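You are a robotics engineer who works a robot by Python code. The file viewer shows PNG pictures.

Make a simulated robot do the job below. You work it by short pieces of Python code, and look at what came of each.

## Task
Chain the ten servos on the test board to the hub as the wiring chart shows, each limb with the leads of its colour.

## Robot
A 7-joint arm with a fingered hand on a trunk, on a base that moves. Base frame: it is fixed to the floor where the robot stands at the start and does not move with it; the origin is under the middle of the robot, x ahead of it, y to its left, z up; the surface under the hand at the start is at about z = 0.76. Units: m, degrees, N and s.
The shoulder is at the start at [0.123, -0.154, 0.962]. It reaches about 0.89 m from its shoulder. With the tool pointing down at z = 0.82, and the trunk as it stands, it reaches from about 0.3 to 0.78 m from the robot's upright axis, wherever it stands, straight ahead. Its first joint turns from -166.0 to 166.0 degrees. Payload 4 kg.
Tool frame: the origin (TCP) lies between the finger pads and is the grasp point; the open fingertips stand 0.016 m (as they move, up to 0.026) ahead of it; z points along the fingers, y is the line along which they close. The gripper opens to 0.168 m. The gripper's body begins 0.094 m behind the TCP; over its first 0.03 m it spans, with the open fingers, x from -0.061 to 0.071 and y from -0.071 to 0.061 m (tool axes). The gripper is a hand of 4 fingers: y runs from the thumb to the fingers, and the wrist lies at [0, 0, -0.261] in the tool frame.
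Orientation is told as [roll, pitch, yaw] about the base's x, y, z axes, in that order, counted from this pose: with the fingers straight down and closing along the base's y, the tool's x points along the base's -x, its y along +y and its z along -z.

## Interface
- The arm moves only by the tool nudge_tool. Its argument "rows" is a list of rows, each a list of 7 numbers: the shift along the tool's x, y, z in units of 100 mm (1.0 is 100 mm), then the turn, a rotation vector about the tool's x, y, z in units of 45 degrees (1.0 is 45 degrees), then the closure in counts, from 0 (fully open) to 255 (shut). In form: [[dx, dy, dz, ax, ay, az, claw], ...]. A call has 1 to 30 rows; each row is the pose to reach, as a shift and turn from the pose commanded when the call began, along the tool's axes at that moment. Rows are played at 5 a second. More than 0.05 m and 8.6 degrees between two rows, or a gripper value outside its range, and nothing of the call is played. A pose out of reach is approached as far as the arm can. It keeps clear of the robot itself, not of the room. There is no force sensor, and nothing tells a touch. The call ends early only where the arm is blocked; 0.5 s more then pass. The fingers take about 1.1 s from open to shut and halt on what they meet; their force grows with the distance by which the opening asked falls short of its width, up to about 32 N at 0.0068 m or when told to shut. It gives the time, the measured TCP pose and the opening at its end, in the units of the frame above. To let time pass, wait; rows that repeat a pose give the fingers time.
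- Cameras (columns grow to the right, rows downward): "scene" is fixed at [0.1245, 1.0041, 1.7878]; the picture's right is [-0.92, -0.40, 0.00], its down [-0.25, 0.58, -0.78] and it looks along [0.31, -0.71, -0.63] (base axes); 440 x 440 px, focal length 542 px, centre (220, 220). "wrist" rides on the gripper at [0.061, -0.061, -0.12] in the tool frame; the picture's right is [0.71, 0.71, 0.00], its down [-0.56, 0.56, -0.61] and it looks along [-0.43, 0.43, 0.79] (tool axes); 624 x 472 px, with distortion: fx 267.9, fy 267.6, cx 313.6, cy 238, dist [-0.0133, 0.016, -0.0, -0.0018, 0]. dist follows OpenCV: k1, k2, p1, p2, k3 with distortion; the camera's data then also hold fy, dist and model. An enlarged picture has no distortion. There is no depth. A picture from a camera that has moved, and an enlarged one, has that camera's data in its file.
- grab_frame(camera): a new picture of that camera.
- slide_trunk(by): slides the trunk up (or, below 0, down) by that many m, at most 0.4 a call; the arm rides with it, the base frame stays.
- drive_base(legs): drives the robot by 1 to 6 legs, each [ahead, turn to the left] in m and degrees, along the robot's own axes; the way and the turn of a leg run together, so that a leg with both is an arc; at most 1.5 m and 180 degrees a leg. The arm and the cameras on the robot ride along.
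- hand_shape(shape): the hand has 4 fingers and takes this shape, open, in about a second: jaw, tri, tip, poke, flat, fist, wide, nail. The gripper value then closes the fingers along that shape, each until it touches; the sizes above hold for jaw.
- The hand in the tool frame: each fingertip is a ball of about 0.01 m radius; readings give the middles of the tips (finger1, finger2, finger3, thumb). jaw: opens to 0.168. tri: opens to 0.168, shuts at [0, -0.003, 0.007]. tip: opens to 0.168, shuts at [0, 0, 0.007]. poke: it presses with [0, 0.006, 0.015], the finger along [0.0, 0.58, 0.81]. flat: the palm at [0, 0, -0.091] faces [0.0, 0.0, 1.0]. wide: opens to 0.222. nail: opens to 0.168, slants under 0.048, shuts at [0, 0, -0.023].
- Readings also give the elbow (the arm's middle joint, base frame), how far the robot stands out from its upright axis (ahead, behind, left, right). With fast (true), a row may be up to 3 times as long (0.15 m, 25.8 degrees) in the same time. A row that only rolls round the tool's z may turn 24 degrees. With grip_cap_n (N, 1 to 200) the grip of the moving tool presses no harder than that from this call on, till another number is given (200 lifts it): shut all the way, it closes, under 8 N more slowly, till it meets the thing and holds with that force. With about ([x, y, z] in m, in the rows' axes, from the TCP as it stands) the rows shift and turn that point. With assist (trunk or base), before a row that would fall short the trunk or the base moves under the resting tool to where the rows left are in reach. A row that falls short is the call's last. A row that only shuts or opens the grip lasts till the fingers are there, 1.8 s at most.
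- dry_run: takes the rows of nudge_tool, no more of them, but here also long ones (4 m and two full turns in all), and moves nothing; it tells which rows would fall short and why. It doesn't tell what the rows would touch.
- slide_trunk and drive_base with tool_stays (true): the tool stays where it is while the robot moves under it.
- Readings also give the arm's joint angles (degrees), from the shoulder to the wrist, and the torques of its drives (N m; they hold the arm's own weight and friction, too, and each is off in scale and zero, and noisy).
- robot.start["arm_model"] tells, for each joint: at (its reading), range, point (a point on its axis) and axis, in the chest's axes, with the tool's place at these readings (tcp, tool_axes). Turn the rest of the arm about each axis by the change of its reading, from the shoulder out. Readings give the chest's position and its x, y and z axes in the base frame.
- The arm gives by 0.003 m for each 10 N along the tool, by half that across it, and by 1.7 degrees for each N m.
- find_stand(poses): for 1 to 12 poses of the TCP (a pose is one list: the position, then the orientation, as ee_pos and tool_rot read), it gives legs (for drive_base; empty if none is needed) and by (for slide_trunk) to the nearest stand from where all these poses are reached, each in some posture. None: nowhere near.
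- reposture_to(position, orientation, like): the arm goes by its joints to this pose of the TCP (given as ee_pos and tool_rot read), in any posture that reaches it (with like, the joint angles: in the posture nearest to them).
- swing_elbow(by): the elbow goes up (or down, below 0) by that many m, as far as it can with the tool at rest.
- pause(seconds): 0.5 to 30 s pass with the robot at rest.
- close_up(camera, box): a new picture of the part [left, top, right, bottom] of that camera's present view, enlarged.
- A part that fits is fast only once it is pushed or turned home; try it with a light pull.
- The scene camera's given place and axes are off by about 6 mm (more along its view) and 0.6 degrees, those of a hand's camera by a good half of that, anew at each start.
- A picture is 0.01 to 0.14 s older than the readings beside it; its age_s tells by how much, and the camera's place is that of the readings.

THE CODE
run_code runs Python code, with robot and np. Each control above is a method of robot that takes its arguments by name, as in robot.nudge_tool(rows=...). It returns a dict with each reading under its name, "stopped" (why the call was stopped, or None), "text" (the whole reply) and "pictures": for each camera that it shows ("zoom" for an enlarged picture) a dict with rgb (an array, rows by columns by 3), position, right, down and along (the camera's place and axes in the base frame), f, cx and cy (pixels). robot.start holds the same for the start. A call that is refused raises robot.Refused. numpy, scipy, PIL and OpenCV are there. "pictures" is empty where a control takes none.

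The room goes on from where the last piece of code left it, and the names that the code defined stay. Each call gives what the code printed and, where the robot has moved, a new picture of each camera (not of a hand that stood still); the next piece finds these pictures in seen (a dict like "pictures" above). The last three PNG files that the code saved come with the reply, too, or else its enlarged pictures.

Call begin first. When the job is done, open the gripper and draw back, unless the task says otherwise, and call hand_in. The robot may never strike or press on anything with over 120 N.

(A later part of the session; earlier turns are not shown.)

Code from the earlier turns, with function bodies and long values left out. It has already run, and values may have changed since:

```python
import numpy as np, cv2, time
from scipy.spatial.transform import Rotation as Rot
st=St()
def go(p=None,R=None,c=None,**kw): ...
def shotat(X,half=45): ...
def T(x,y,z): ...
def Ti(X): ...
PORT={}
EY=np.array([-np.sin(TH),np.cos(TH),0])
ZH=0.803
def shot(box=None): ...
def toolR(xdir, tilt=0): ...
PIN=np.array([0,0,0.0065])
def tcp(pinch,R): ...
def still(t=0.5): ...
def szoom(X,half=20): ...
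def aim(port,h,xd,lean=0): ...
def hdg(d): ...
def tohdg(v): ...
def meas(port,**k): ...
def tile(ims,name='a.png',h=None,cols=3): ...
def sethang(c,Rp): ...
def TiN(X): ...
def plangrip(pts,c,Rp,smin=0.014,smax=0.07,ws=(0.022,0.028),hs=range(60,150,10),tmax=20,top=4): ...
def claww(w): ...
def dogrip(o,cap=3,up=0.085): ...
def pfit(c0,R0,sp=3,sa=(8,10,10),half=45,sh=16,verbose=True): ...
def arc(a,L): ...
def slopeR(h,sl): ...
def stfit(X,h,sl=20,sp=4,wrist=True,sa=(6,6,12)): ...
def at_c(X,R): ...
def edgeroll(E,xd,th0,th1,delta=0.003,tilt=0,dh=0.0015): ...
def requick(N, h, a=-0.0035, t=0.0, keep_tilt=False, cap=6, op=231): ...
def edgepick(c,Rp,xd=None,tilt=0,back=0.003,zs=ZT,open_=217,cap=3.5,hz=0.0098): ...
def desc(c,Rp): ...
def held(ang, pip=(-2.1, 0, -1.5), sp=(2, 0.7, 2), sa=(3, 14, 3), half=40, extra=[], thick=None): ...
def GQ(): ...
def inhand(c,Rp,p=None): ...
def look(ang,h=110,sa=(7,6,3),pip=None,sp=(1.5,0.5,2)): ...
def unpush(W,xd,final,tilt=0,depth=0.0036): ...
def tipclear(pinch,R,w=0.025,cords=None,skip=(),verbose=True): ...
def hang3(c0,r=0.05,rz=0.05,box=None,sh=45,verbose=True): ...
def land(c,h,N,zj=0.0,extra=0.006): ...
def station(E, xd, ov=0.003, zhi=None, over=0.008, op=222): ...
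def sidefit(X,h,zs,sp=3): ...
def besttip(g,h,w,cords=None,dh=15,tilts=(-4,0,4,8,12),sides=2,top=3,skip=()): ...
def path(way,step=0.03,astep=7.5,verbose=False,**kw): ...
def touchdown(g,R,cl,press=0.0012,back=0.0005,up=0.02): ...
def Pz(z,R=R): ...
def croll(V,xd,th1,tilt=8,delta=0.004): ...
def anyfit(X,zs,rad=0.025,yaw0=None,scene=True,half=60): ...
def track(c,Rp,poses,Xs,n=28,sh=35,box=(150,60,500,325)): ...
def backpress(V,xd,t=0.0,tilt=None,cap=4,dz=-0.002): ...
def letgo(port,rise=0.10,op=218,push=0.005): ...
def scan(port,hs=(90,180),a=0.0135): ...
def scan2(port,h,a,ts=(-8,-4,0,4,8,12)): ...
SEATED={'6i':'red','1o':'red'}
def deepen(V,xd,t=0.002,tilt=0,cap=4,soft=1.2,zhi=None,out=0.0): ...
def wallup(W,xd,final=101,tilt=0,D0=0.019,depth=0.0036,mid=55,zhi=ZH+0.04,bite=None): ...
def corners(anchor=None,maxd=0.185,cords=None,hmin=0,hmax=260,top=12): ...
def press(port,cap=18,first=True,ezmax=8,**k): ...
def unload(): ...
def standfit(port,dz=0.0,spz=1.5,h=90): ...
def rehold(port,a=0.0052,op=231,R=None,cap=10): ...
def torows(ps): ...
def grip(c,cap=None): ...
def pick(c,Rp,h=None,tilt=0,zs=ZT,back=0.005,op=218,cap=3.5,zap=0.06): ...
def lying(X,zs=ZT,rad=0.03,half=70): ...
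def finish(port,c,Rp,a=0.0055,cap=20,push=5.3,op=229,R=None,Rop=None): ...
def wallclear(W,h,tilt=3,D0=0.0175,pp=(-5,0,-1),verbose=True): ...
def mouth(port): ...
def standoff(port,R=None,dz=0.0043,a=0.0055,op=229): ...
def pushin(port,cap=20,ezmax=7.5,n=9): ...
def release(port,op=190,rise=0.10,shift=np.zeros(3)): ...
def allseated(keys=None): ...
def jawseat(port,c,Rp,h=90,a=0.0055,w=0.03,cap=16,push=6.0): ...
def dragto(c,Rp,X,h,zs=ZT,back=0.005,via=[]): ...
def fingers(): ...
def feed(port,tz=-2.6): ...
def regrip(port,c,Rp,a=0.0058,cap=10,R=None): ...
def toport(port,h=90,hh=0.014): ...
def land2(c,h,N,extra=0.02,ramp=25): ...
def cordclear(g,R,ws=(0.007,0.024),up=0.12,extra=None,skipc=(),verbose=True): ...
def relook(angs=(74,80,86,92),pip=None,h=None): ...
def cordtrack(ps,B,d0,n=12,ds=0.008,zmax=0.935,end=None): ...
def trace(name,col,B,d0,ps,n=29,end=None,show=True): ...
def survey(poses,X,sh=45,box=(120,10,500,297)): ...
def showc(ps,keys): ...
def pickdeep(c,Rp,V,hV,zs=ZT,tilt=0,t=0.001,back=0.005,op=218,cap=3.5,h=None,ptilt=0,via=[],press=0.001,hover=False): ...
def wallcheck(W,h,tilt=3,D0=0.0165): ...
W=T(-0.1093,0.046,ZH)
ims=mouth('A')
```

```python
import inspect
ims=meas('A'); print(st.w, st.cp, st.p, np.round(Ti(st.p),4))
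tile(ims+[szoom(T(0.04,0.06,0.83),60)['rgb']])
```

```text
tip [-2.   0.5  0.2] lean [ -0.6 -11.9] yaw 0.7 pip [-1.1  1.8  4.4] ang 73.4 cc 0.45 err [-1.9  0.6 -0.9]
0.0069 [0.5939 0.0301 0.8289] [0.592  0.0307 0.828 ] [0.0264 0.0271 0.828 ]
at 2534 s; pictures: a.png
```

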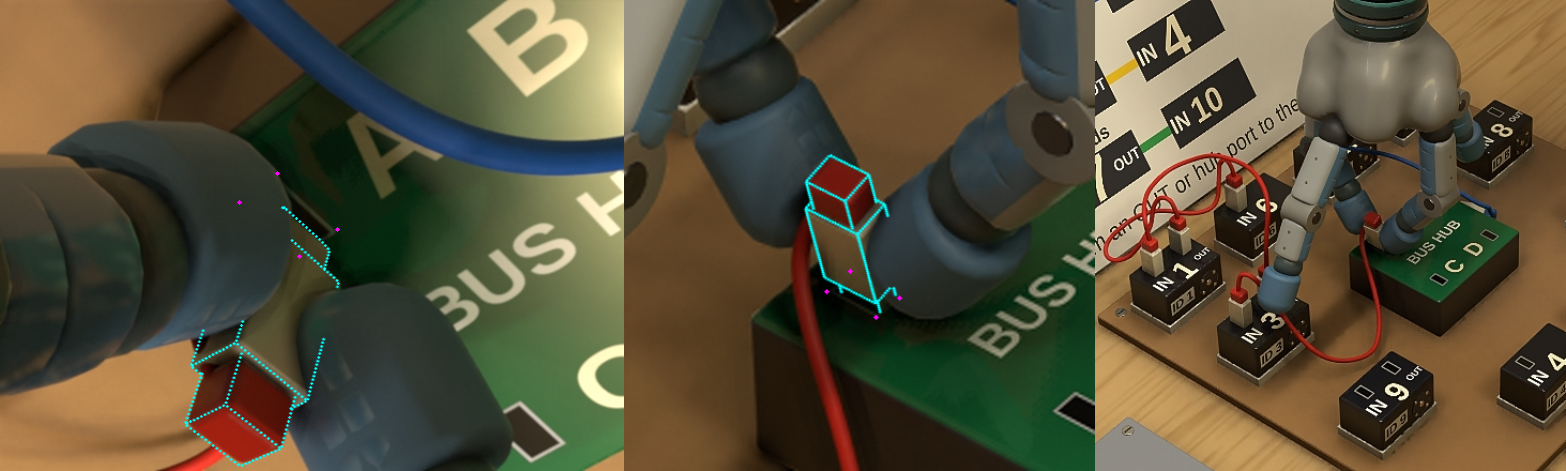

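```python
print(st.tips, [np.round(Ti(np.array(t)),4) for t in (st.tips.values() if isinstance(st.tips,dict) else st.tips)])
go(st.cp+[0,0,0.007],step=0.003); still(); ims=meas('A',sa=(2,6,2),sp=(1.5,1.5,1.5)); print(st.w)
print([np.round(Ti(np.array(t)),4) for t in (st.tips.values() if isinstance(st.tips,dict) else st.tips)])
tile(ims+[szoom(T(0.03,0.10,0.82),35)['rgb']])
```

```text
[[ 0.1031  0.0004  0.001 ]
 [ 0.0003  0.0123  0.0067]
 [-0.1046  0.0002  0.0015]
 [ 0.0004 -0.0111  0.006 ]] [array([-0.4369, -0.132 ,  0.001 ]), array([-0.5392, -0.1479,  0.0067]), array([-0.6371, -0.1874,  0.0015]), array([-0.5329, -0.1704,  0.006 ])]
  tip [-1.9  0.6  6.3] lean [ -0.1 -11.8] yaw 0.2 pip [-1.7  2.5  4.9] ang 73.4 cc 0.42 err [-1.6  0.7 -1. ]
0.007
[array([-0.4369, -0.132 ,  0.001 ]), array([-0.5392, -0.1477,  0.0071]), array([-0.6371, -0.1874,  0.0015]), array([-0.5327, -0.1715,  0.0057])]
at 2535 s; pictures: scene, wrist, a.png
```

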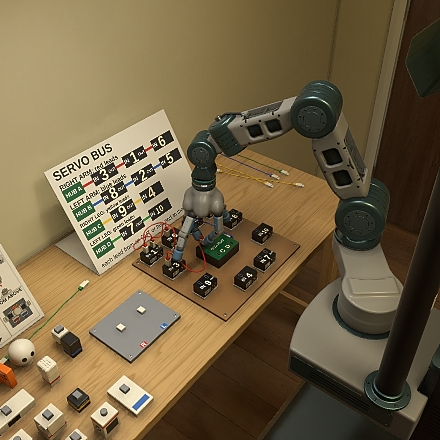

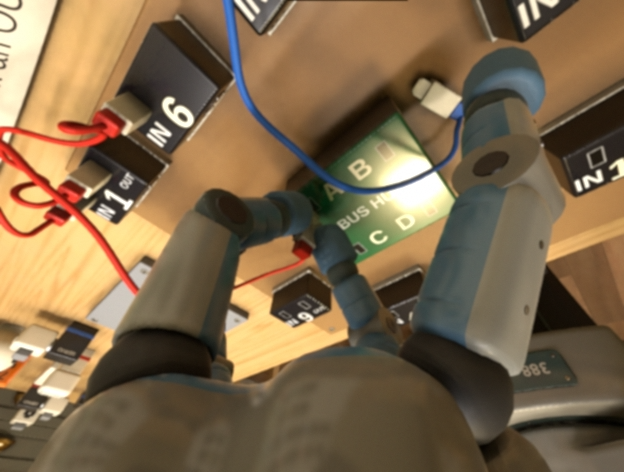

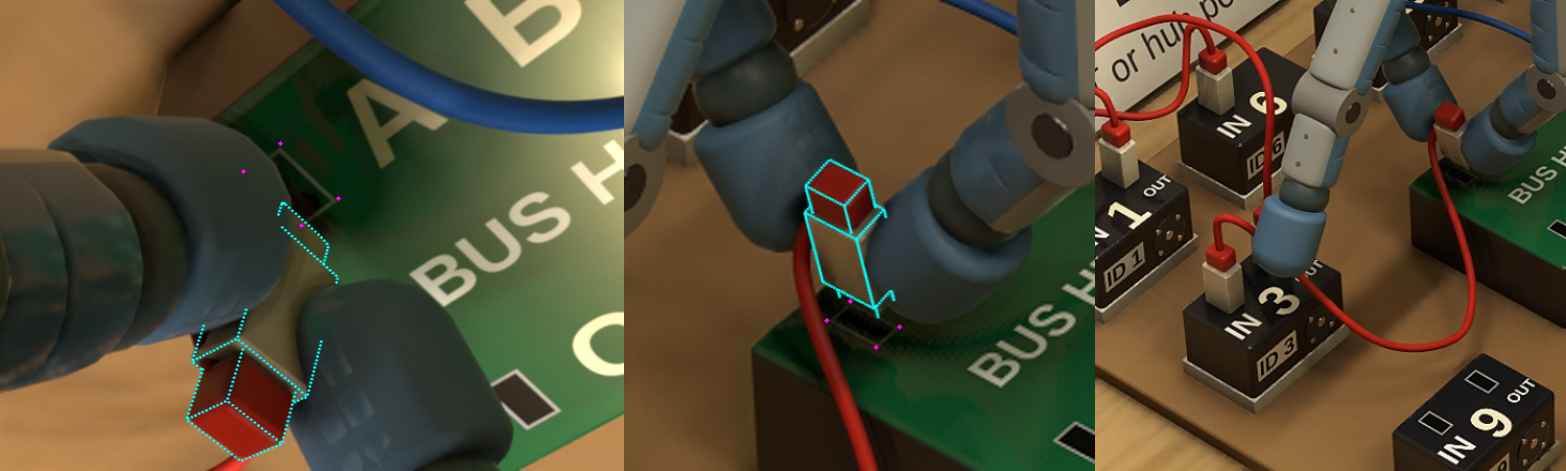

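```python
print(PIN)
c0=st.p+st.R@st.ct
a=shotat(c0,42); b=szoom(c0,14)
tile([a['rgb'],b['rgb']],h=700,cols=2)
```

```text
[0.     0.     0.0065]
at 2535 s; pictures: a.png
```

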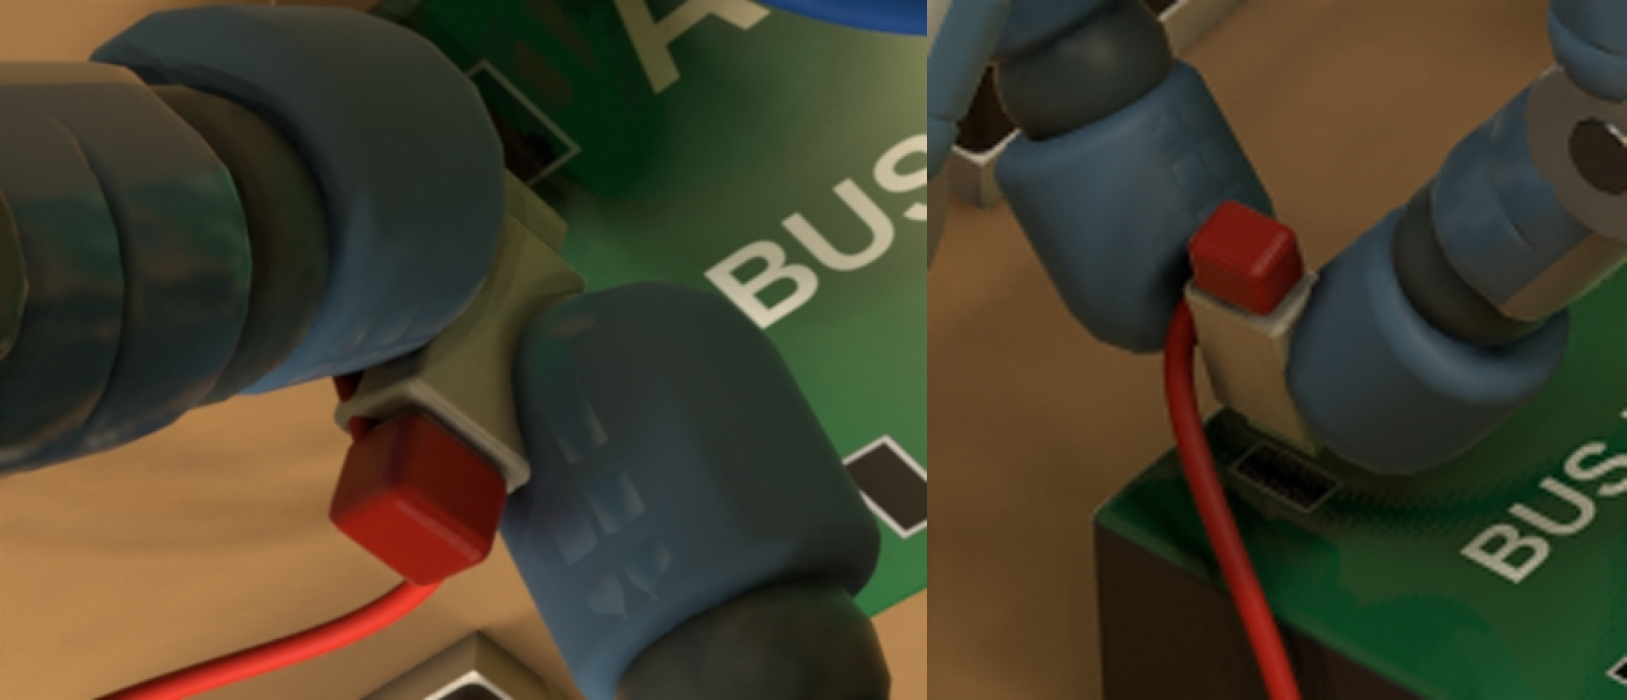

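```python
for i in range(2): ims=meas('A',sa=(2,6,2),sp=(1.5,1.5,1.5))
pp,R=aim('A',0.008,hdg(270)); print(tohdg(R[:,0]),np.degrees(np.arcsin(-R[2,0])))
tipclear(pp+R@PIN-[0,0,0.012],R,0.006); cordclear(pp+R@PIN-[0,0,0.012],R,ws=(0.007,0.02))
tile(ims,h=600,cols=2)
```

```text
  tip [-2.   0.5  6.3] lean [ -0.4 -11.9] yaw 0.0 pip [-1.7  2.6  4.9] ang 73.4 cc 0.41 err [-1.6  0.7 -1. ]
  tip [-1.9  0.6  6.3] lean [ -0.1 -11.8] yaw -0.0 pip [-1.7  2.5  4.9] ang 73.4 cc 0.44 err [-1.6  0.7 -1. ]
-87.4394918016517 16.5900828134087
 clear f1,f2,f3,th [[-11.9, 4.5, 36.0, 4.7], [0.6, 4.5, 26.5, 4.7], [11.3, 4.5, 16.9, 4.7]]
  cords f1,f2,f3,th,palm {'R2': [129, 74, 18, 47, 85], 'B2': [20, 33, 80, 9, 54]}
at 2535 s; pictures: a.png
```

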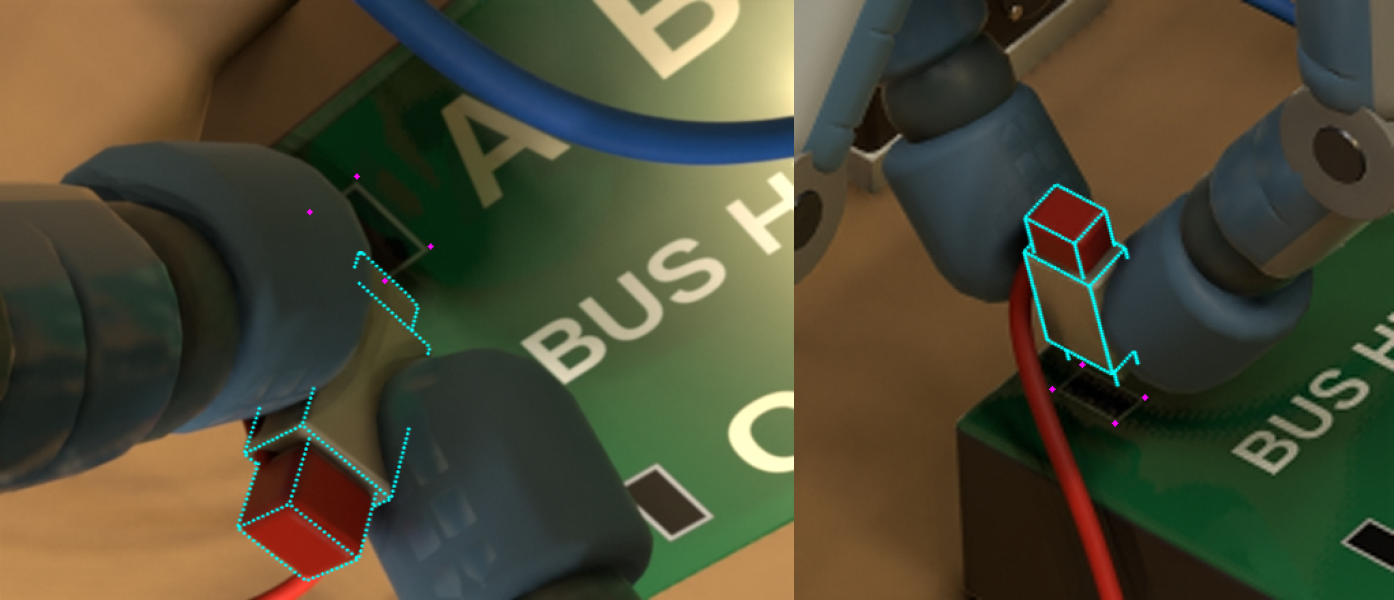

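```python
pp,R=aim('A',0.012,hdg(270))
path([(st.cp+[0,0,0.005],None,255,0.004),(pp,R,255,0.003)],astep=2.5); still(); grip(255,cap=6.5); still(0.6)
ims=meas('A',sa=(2,6,2),sp=(1.2,1.2,1.2)); ims=meas('A'); print(st.w,np.round(st.tips*1000,1))
tile(ims+[szoom(T(0.03,0.06,0.82),55)['rgb']],h=600,cols=3)
```

```text
tip [-0.8  0.5 12.3] lean [ 0.3 -1. ] yaw -0.0 pip [-1.4  2.4  4.8] ang 72.5 cc 0.44 err [-0.8  1.3 -0. ]
  tip [-0.9  0.5 12.4] lean [ 0.2 -1.1] yaw -0.2 pip [-1.4  2.4  4.8] ang 72.3 cc 0.46 err [-0.8  1.3 -0. ]
0.0066 [[ 97.9  -0.6   5.2]
 [  0.1  12.8   5.9]
 [-98.    0.8   4.7]
 [  1.  -11.    6. ]]
at 2539 s; pictures: scene, wrist, a.png
```

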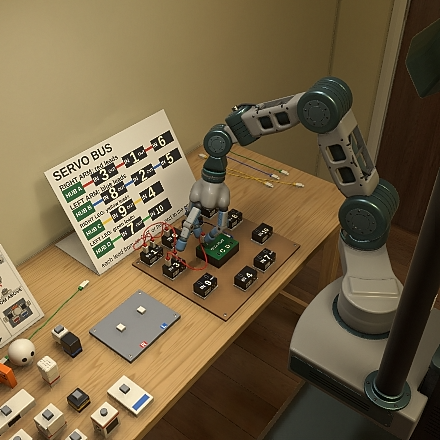

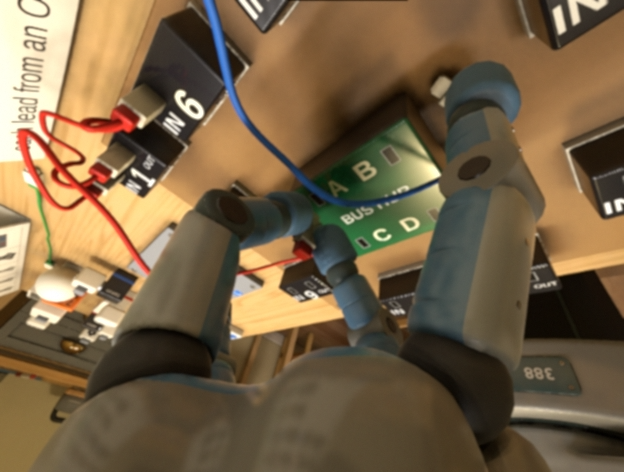

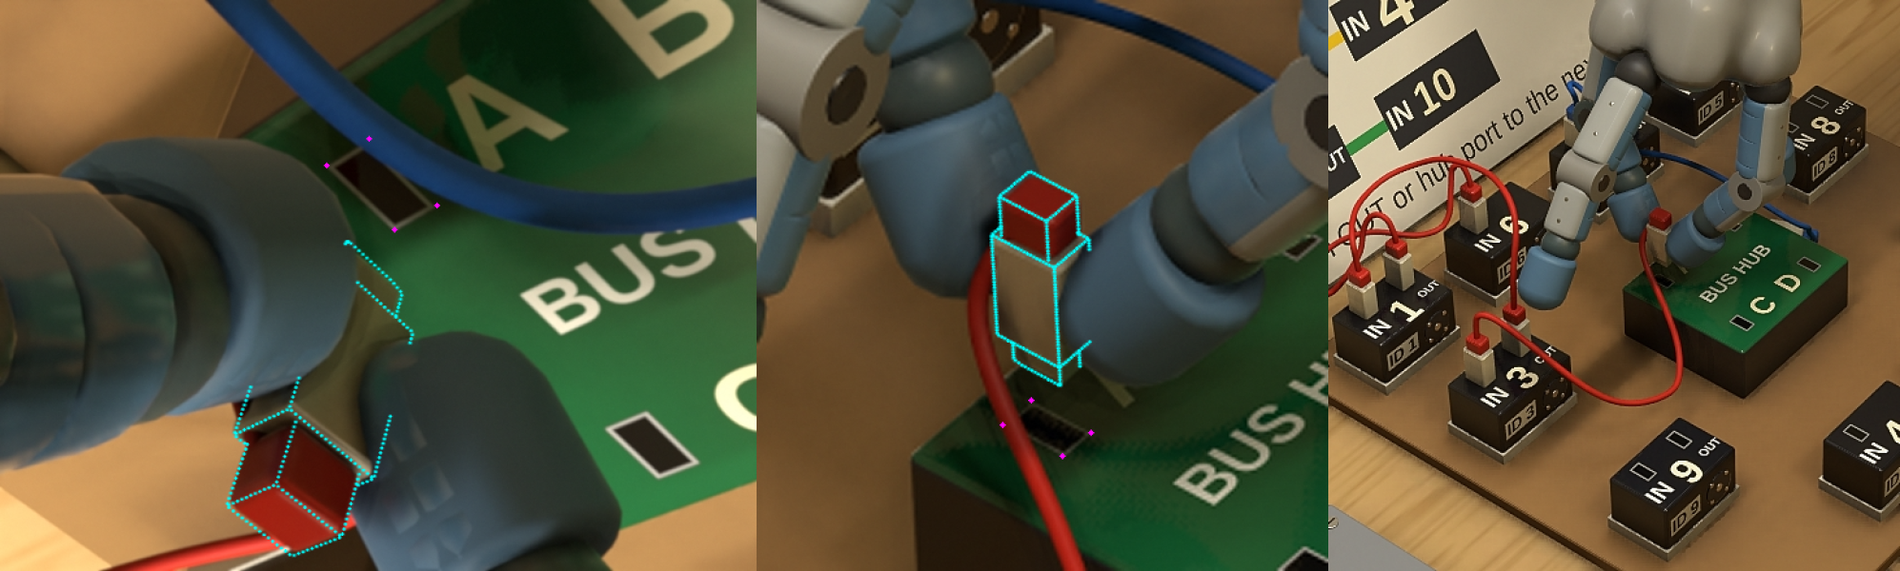

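```python
ims=mouth('A')
if np.hypot(*st.e[:2])<0.9 and np.abs(st.lean).max()<4: ims2=feed('A')
else: ims2=[]
tile(ims+ims2,h=500,cols=2)
```

```text
tip [-1.1 -0.8  3.2] lean [ 0.7 -1.4] yaw -0.0 pip [-0.9  2.1  4.6] ang 72.0 cc 0.47 err [-2.6  1.1 -0.8]
  tip [ 0.2 -0.5  1.6] lean [ 0.9 -1.8] yaw 0.4 pip [-1.4  2.   4.4] ang 71.6 cc 0.42 err [-2.2  2.1 -0.6]
  feed [(1.1, 0.3), (-0.2, 0.4), (-1.8, 0.2), (-2.0, 1.4), (-4.3, 0.5)] w 0.0071
  tip [ 0.5  0.1 -2.3] lean [0.2 1.8] yaw 0.4 pip [0.4 1.4 3.4] ang 75.2 cc 0.34 err [-0.7  0.5  0.5]
at 2548 s; pictures: scene, wrist, a.png
```

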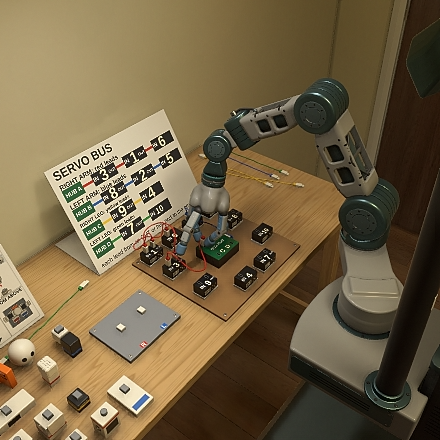

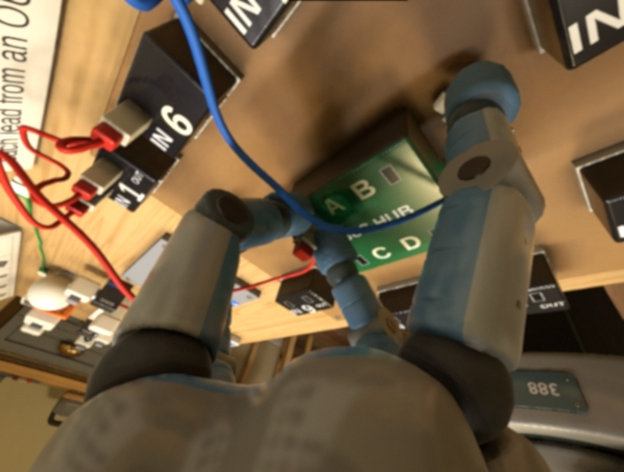

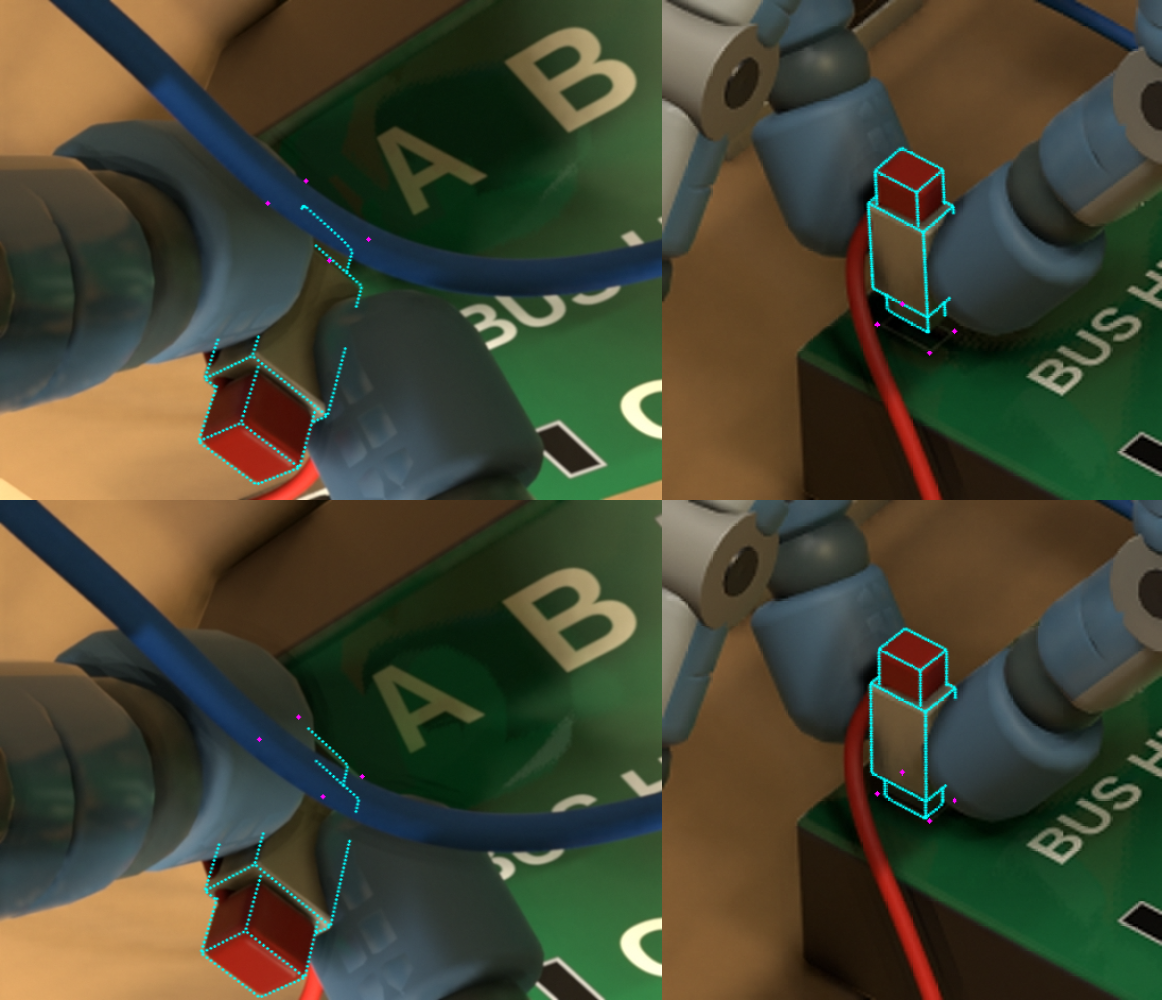

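```python
g=st.cp+st.cR@PIN
for t in (12,10,8,6):
    R=toolR(hdg(271.5),t); print(t); tipclear(g,R,0.02); tipclear(PORT['A']+[0,0,0.015],R,0.008)
R=toolR(hdg(271.5),9)
R0=st.cR.copy(); rv=Rot.from_matrix(R@R0.T).as_rotvec()
path([(tcp(g,Rk),Rk,255) for Rk in [Rot.from_rotvec(rv*k).as_matrix()@R0 for k in (0.25,0.5,0.75,1)]]); still()
c,Rp,ims=standfit('A',0.0045,1.2,270); print(st.w,inhand(c,Rp),(st.p-st.cp)*1000)
tile(ims+[szoom(T(0.03,0.06,0.82),55)['rgb']],h=550,cols=3)
```

```text
12
 clear f1,f2,f3,th [[-4.3, 3.1, 25.0, 6.9], [2.0, 3.1, 16.3, 6.9], [13.5, 3.1, 9.5, 6.9]]
 clear f1,f2,f3,th [[-2.4, 4.8, 28.8, 4.8], [6.6, 4.8, 20.0, 4.8], [12.3, 4.8, 14.9, 4.8]]
10
 clear f1,f2,f3,th [[-0.0, 3.1, 21.6, 6.9], [2.2, 3.1, 13.7, 6.9], [13.7, 3.1, 8.6, 6.9]]
 clear f1,f2,f3,th [[1.8, 4.8, 25.7, 4.8], [7.0, 4.8, 17.7, 4.8], [12.9, 4.8, 14.1, 4.8]]
8
 clear f1,f2,f3,th [[4.3, 3.1, 18.4, 6.9], [3.5, 3.1, 11.4, 6.9], [14.5, 3.1, 8.1, 6.9]]
 clear f1,f2,f3,th [[6.1, 4.8, 22.8, 4.8], [8.3, 4.8, 15.6, 4.8], [13.5, 4.8, 13.7, 4.8]]
6
 clear f1,f2,f3,th [[8.7, 3.1, 15.4, 6.9], [5.8, 3.1, 9.6, 6.9], [15.4, 3.1, 7.7, 6.9]]
 clear f1,f2,f3,th [[10.4, 4.8, 20.2, 4.8], [10.3, 4.8, 14.0, 4.8], [14.5, 4.8, 13.2, 4.8]]
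  stand tip [ 0.5  0.1 -2.3] rot [-0.3 -1.9  0.7] fit 1.24 0.32
0.0071 {'pip': array([-0.8,  1.4,  4.3]), 'ang': 78.8, 'skew': array([-0.6,  1.2]), 'down': 88.0} [-1.7488  1.5195  2.3492]
at 2549 s; pictures: scene, wrist, a.png
```

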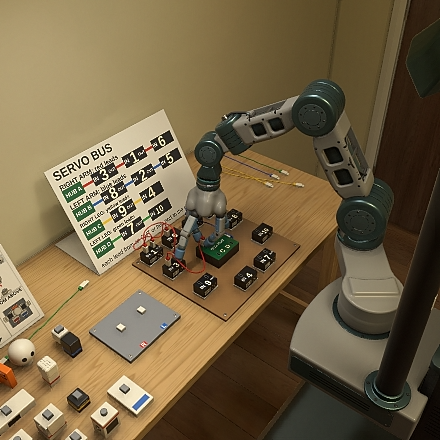

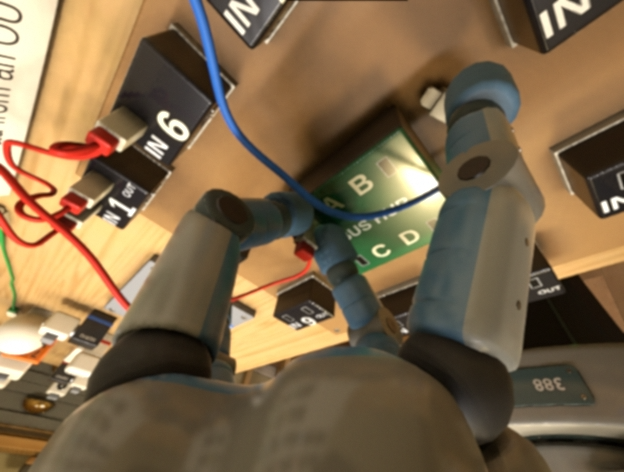

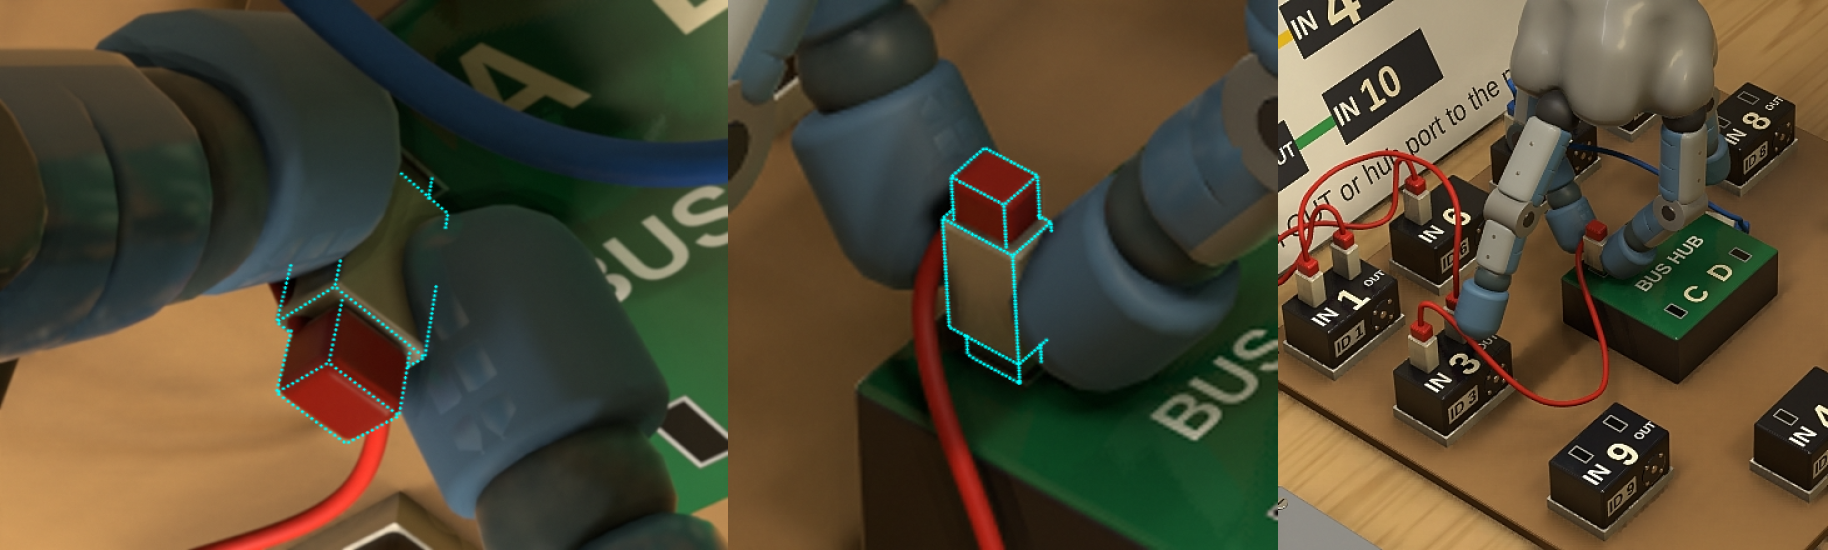

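```python
st.dz=0.0047
c,Rp,ims=pushin('A',cap=14,n=6); print(inhand(c,Rp))
tile(ims,h=550,cols=3)
```

```text
ez 3.0 hp 14.6 tip [ 0.5  0.1 -2.4] lean [ 1.1 -1.1] yaw -0.1 w 0.0066
  ez 3.7 hp 13.5 tip [ 0.3 -0.1 -2.9] lean [ 3.7 -0.4] yaw -0.5 w 0.0068
  ez 2.2 hp 10.2 tip [ 0.4 -0.2 -4.6] lean [1.9 0.3] yaw 0.4 w 0.0068
{'pip': array([2.2, 1.4, 4.5]), 'ang': 81.0, 'skew': array([-1.9,  1. ]), 'down': 88.1}
at 2553 s; pictures: scene, wrist, a.png
```

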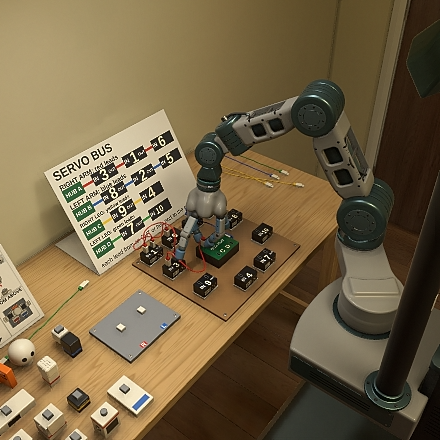

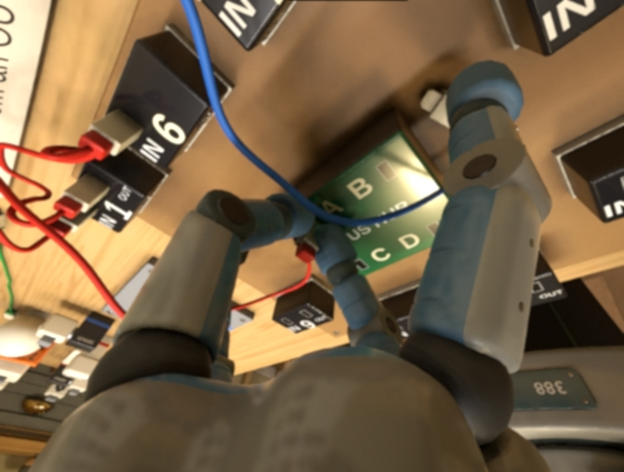

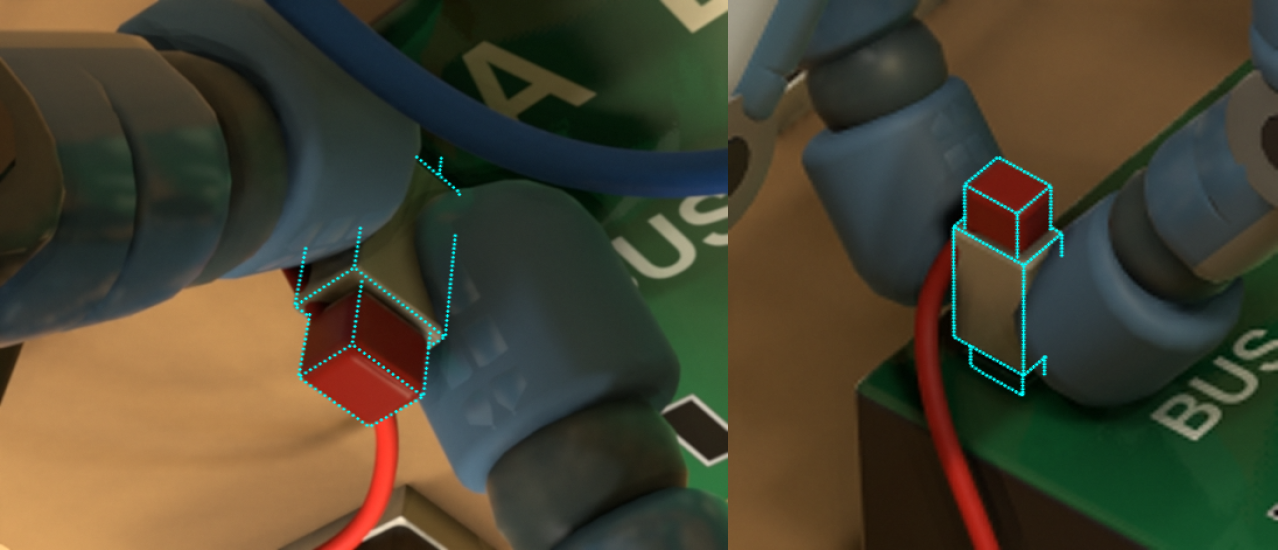

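```python
unload(); go(st.cp+[0,0,0.0005]); grip(255,cap=5)
R=toolR(hdg(271),7.5)
c,Rp,ims=standoff('A',R=R,dz=0.0024)
tile(ims+[szoom(T(0.03,0.06,0.82),55)['rgb']],h=550,cols=3)
```

```text
stand tip [ 0.1 -0.  -5. ] rot [-0.5  0.7 -0.7] fit 1.19 0.52
at 2558 s; pictures: scene, wrist, a.png
```

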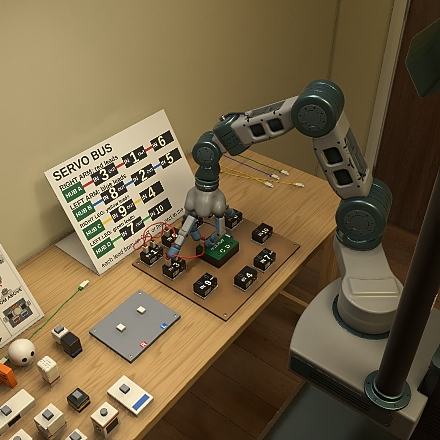

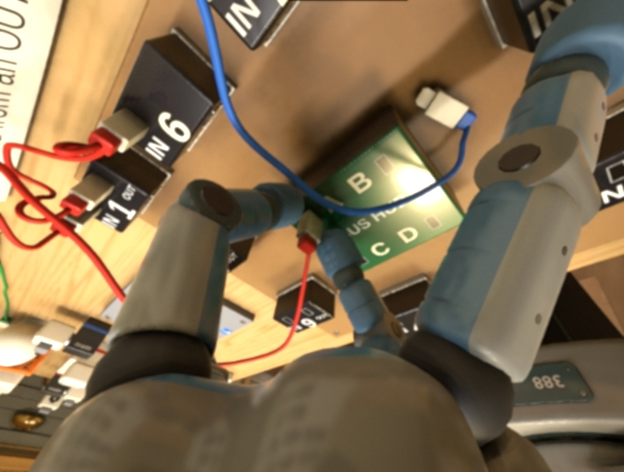

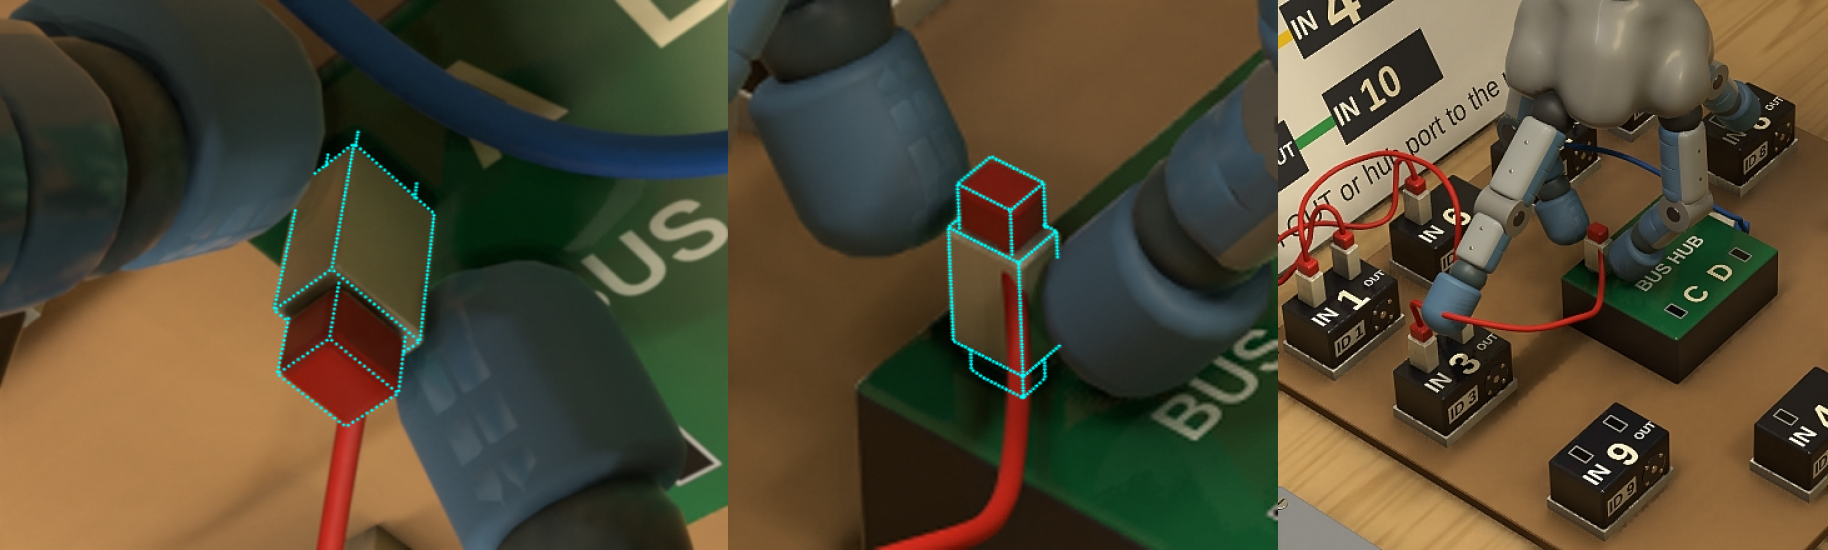

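```python
print(np.round(TiN(np.array([st.p+st.R@t for t in st.tips]))*1000,1))
ims=allseated(['3i'])
tile([szoom(T(0.035,0.135,0.835),22)['rgb']]+ims,h=700,cols=2)
```

```text
[[  31.6 -100.8  823.8]
 [   9.5   25.4  819.9]
 [  27.   145.7  855. ]
 [  47.    25.7  819.9]]
3i seat dz -0.7 tilt [-1.4 -1.5  1.3] fit 1.4 0.76
at 2558 s; pictures: a.png
```

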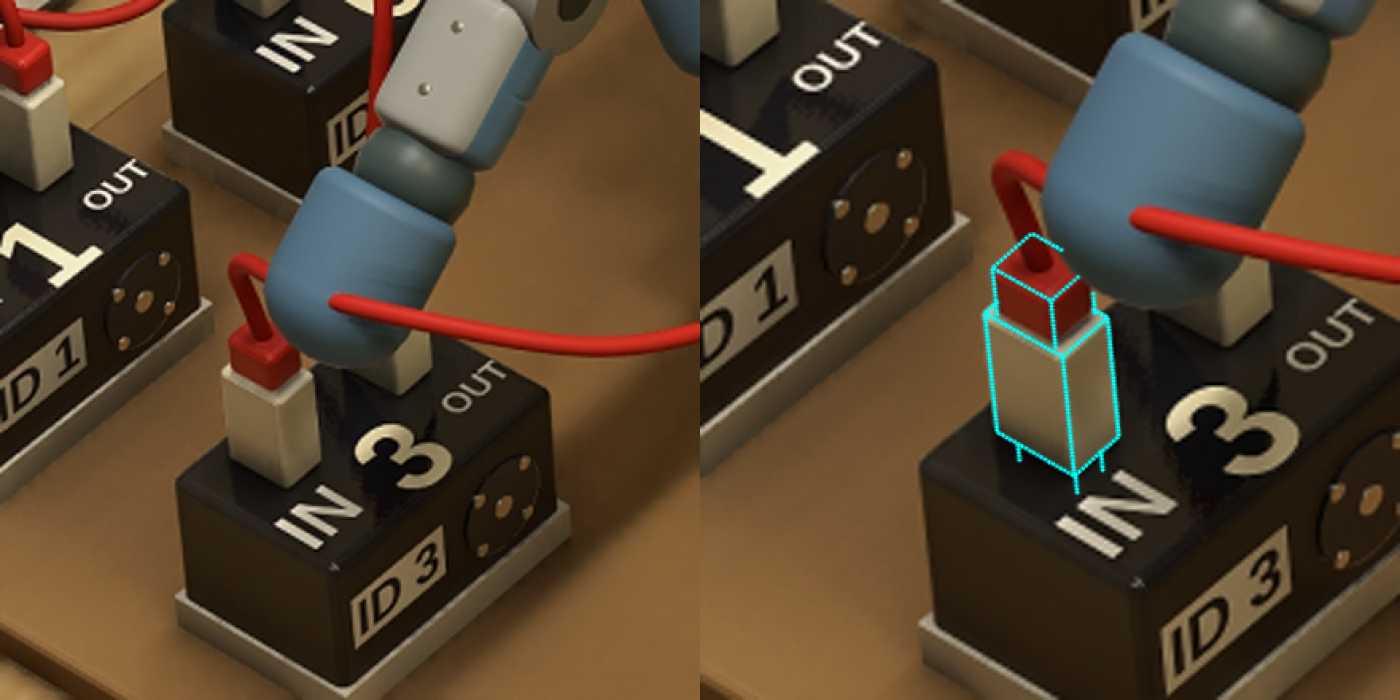

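```python
c1=c-0.001*EY
regrip('A',c1,Rp,a=0.0062,cap=6); sethang(c,Rp)
c,Rp,ims=standfit('A',0.002,1.2,270); print(inhand(c,Rp))
print(np.round(TiN(np.array([st.p+st.R@t for t in st.tips]))*1000,1))
tile(ims+[szoom(T(0.03,0.09,0.82),42)['rgb']],h=550,cols=3)
```

```text
regrip w 0.008 {'pip': array([-6.5, -1.3,  1.1]), 'ang': 83.2, 'skew': array([0.8, 0.5]), 'down': 89.0}
  stand tip [-0.2  0.  -4.9] rot [ 0.1  0.5 -0.8] fit 1.24 0.29
{'pip': array([-6.5, -1. ,  2.2]), 'ang': 83.1, 'skew': array([0.8, 1.1]), 'down': 89.1}
[[ 27.2 -71.3 811.8]
 [ 11.5  25.3 820.6]
 [ 23.9 123.4 835.4]
 [ 38.4  25.7 821.1]]
at 2561 s; pictures: scene, wrist, a.png
```

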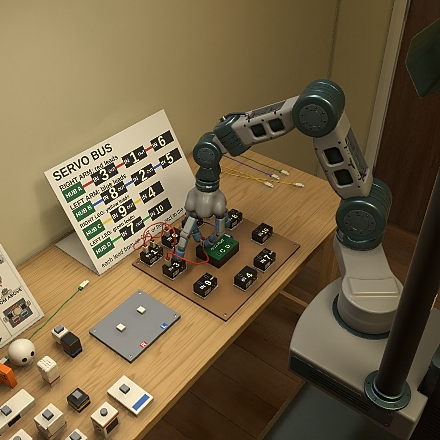

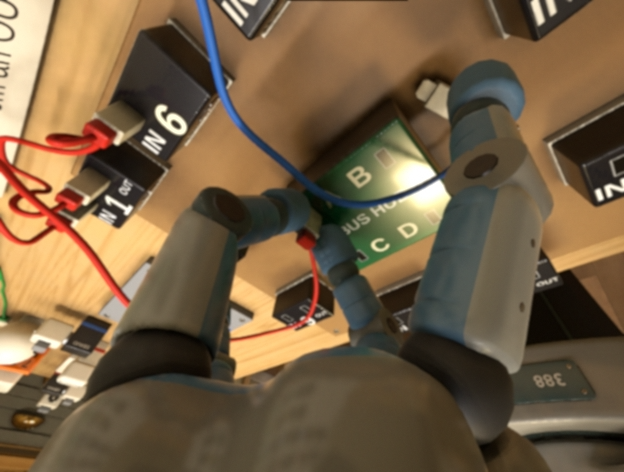

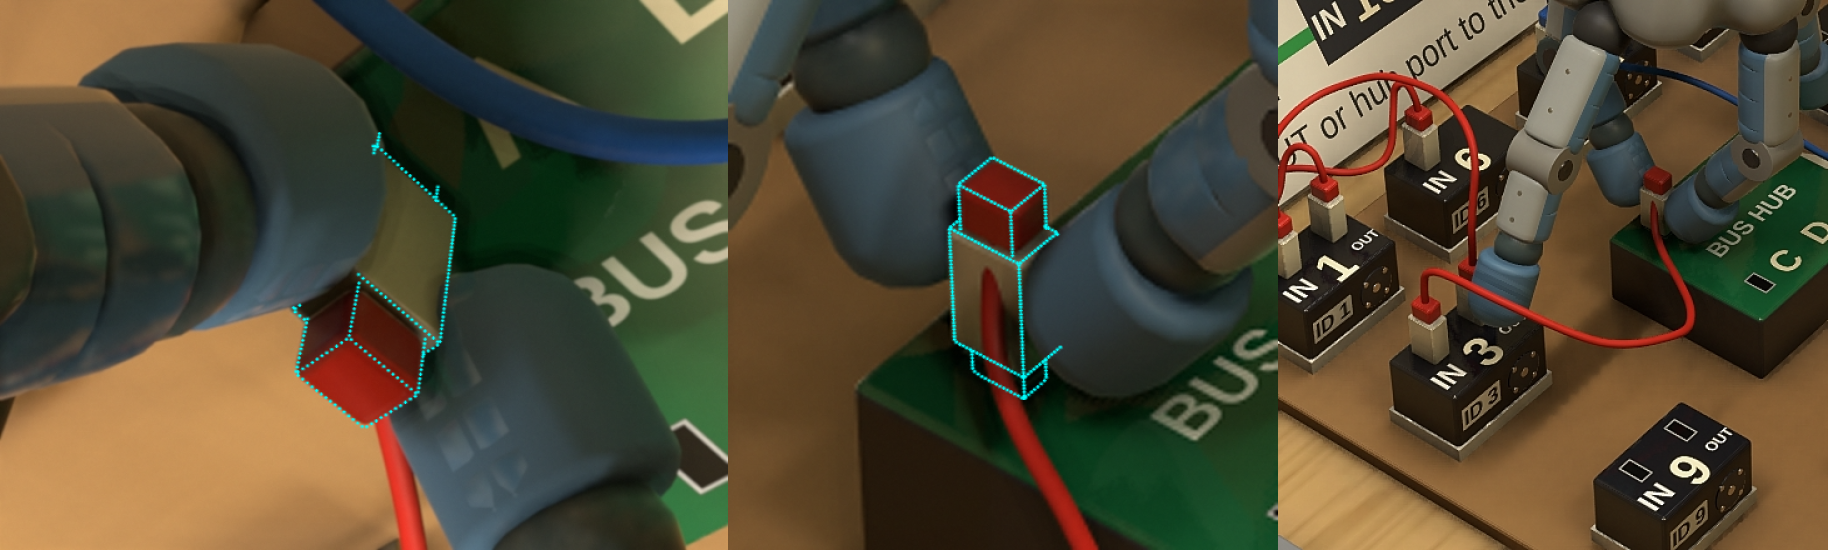

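```python
st.dz=0.002
c,Rp,ims=pushin('A',cap=16,n=6); print(inhand(c,Rp))
tile(ims+[szoom(T(0.03,0.09,0.82),42)['rgb']],h=550,cols=3)
```

```text
ez 0.1 hp 16.7 tip [-0.1 -0.  -5.1] lean [0.7 0.5] yaw -1.5 w 0.0088
  ez 3.5 hp 18.3 tip [-0.1 -0.1 -5. ] lean [0.7 0.5] yaw 0.1 w 0.0088
  ez 2.6 hp 15.6 tip [-0.3  0.2 -6.3] lean [-0.1  1.7] yaw 0.4 w 0.0093
  ez 3.0 hp 14.2 tip [-0.3  0.2 -7.4] lean [-0.4  1.7] yaw -0.1 w 0.0091
  ez 4.5 hp 13.9 tip [-0.2  0.2 -7.5] lean [-0.2  1.1] yaw -0.1 w 0.0092
  ez 5.8 hp 13.4 tip [-0.1  0.2 -7.4] lean [-0.3  0. ] yaw -0.3 w 0.0097
{'pip': array([-3.8, -0.6,  2.1]), 'ang': 82.4, 'skew': array([0.5, 1.3]), 'down': 89.7}
at 2569 s; pictures: scene, wrist, a.png
```

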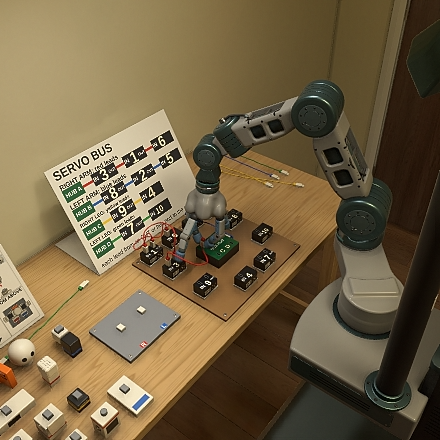

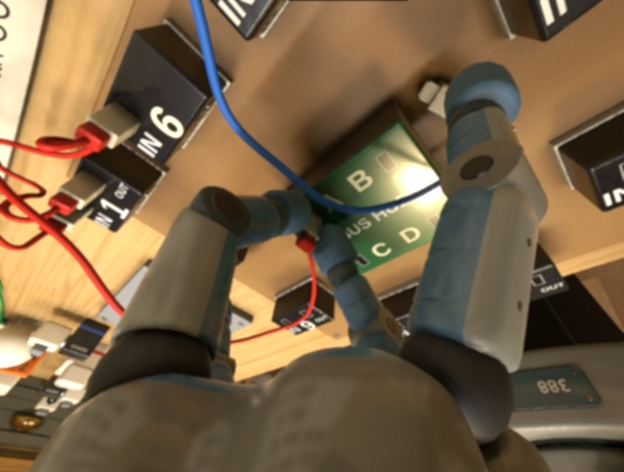

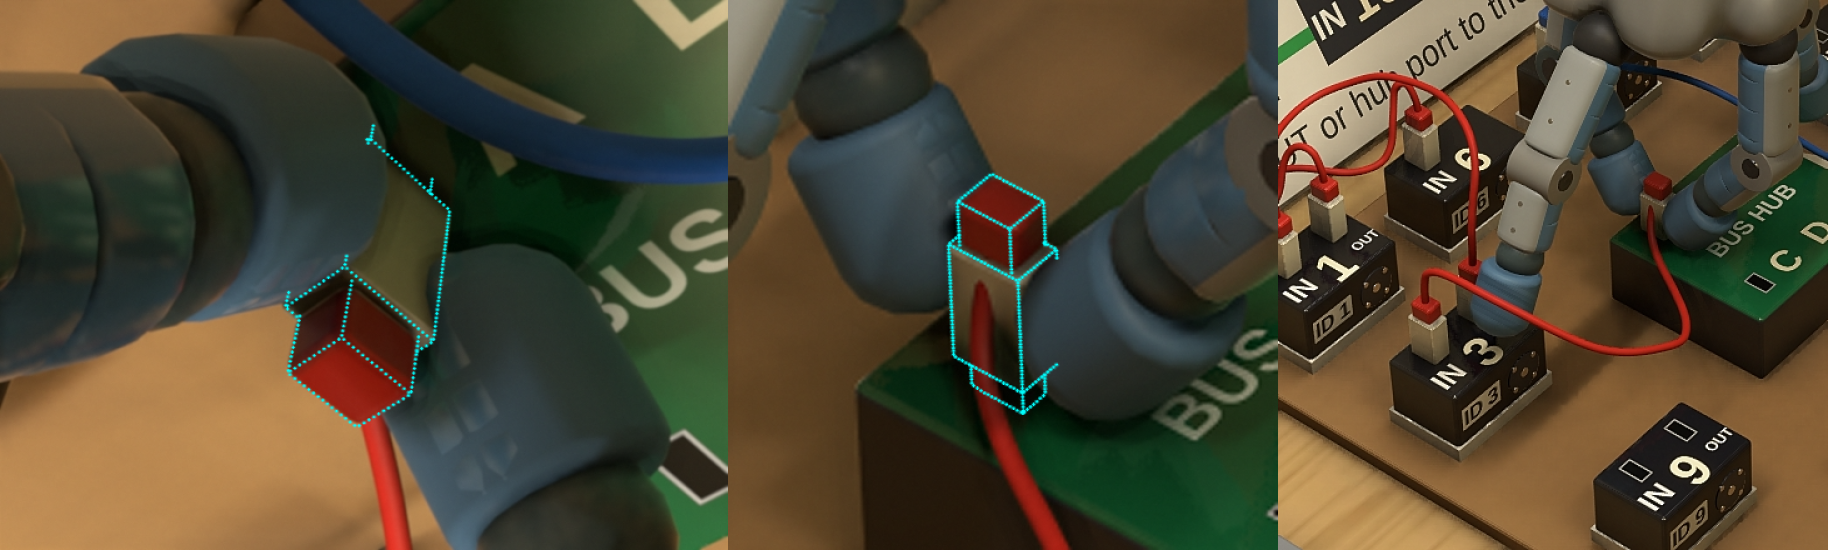

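```python
unload(); grip(255,cap=6); g=st.cp+st.cR@PIN; R=toolR(hdg(271),10)
go(tcp(g+[0,0,0.0005],R),R,astep=1.5); grip(255,cap=4); still(0.5); grip(255,cap=2.5); still(0.5)
path([(None,None,238),(st.cp+[0,0,0.003],None,230),(st.cp+[0,0,0.005],None,222),(st.cp+[0,0,0.012]-0.016*EY,None,218,0.003)]); still()
print(np.round(TiN(np.array([st.p+st.R@t for t in st.tips]))*1000,1)); SEATED['A']='red'
tile([szoom(T(0.03,0.09,0.82),42)['rgb'],szoom(T(0.03,0.0,0.82),42)['rgb']],h=600,cols=3)
```

```text
[[  28.3 -114.2  824. ]
 [   4.2   11.5  827.8]
 [  23.3  130.2  866.8]
 [  47.    11.9  828.4]]
at 2577 s; pictures: scene, wrist, a.png
```

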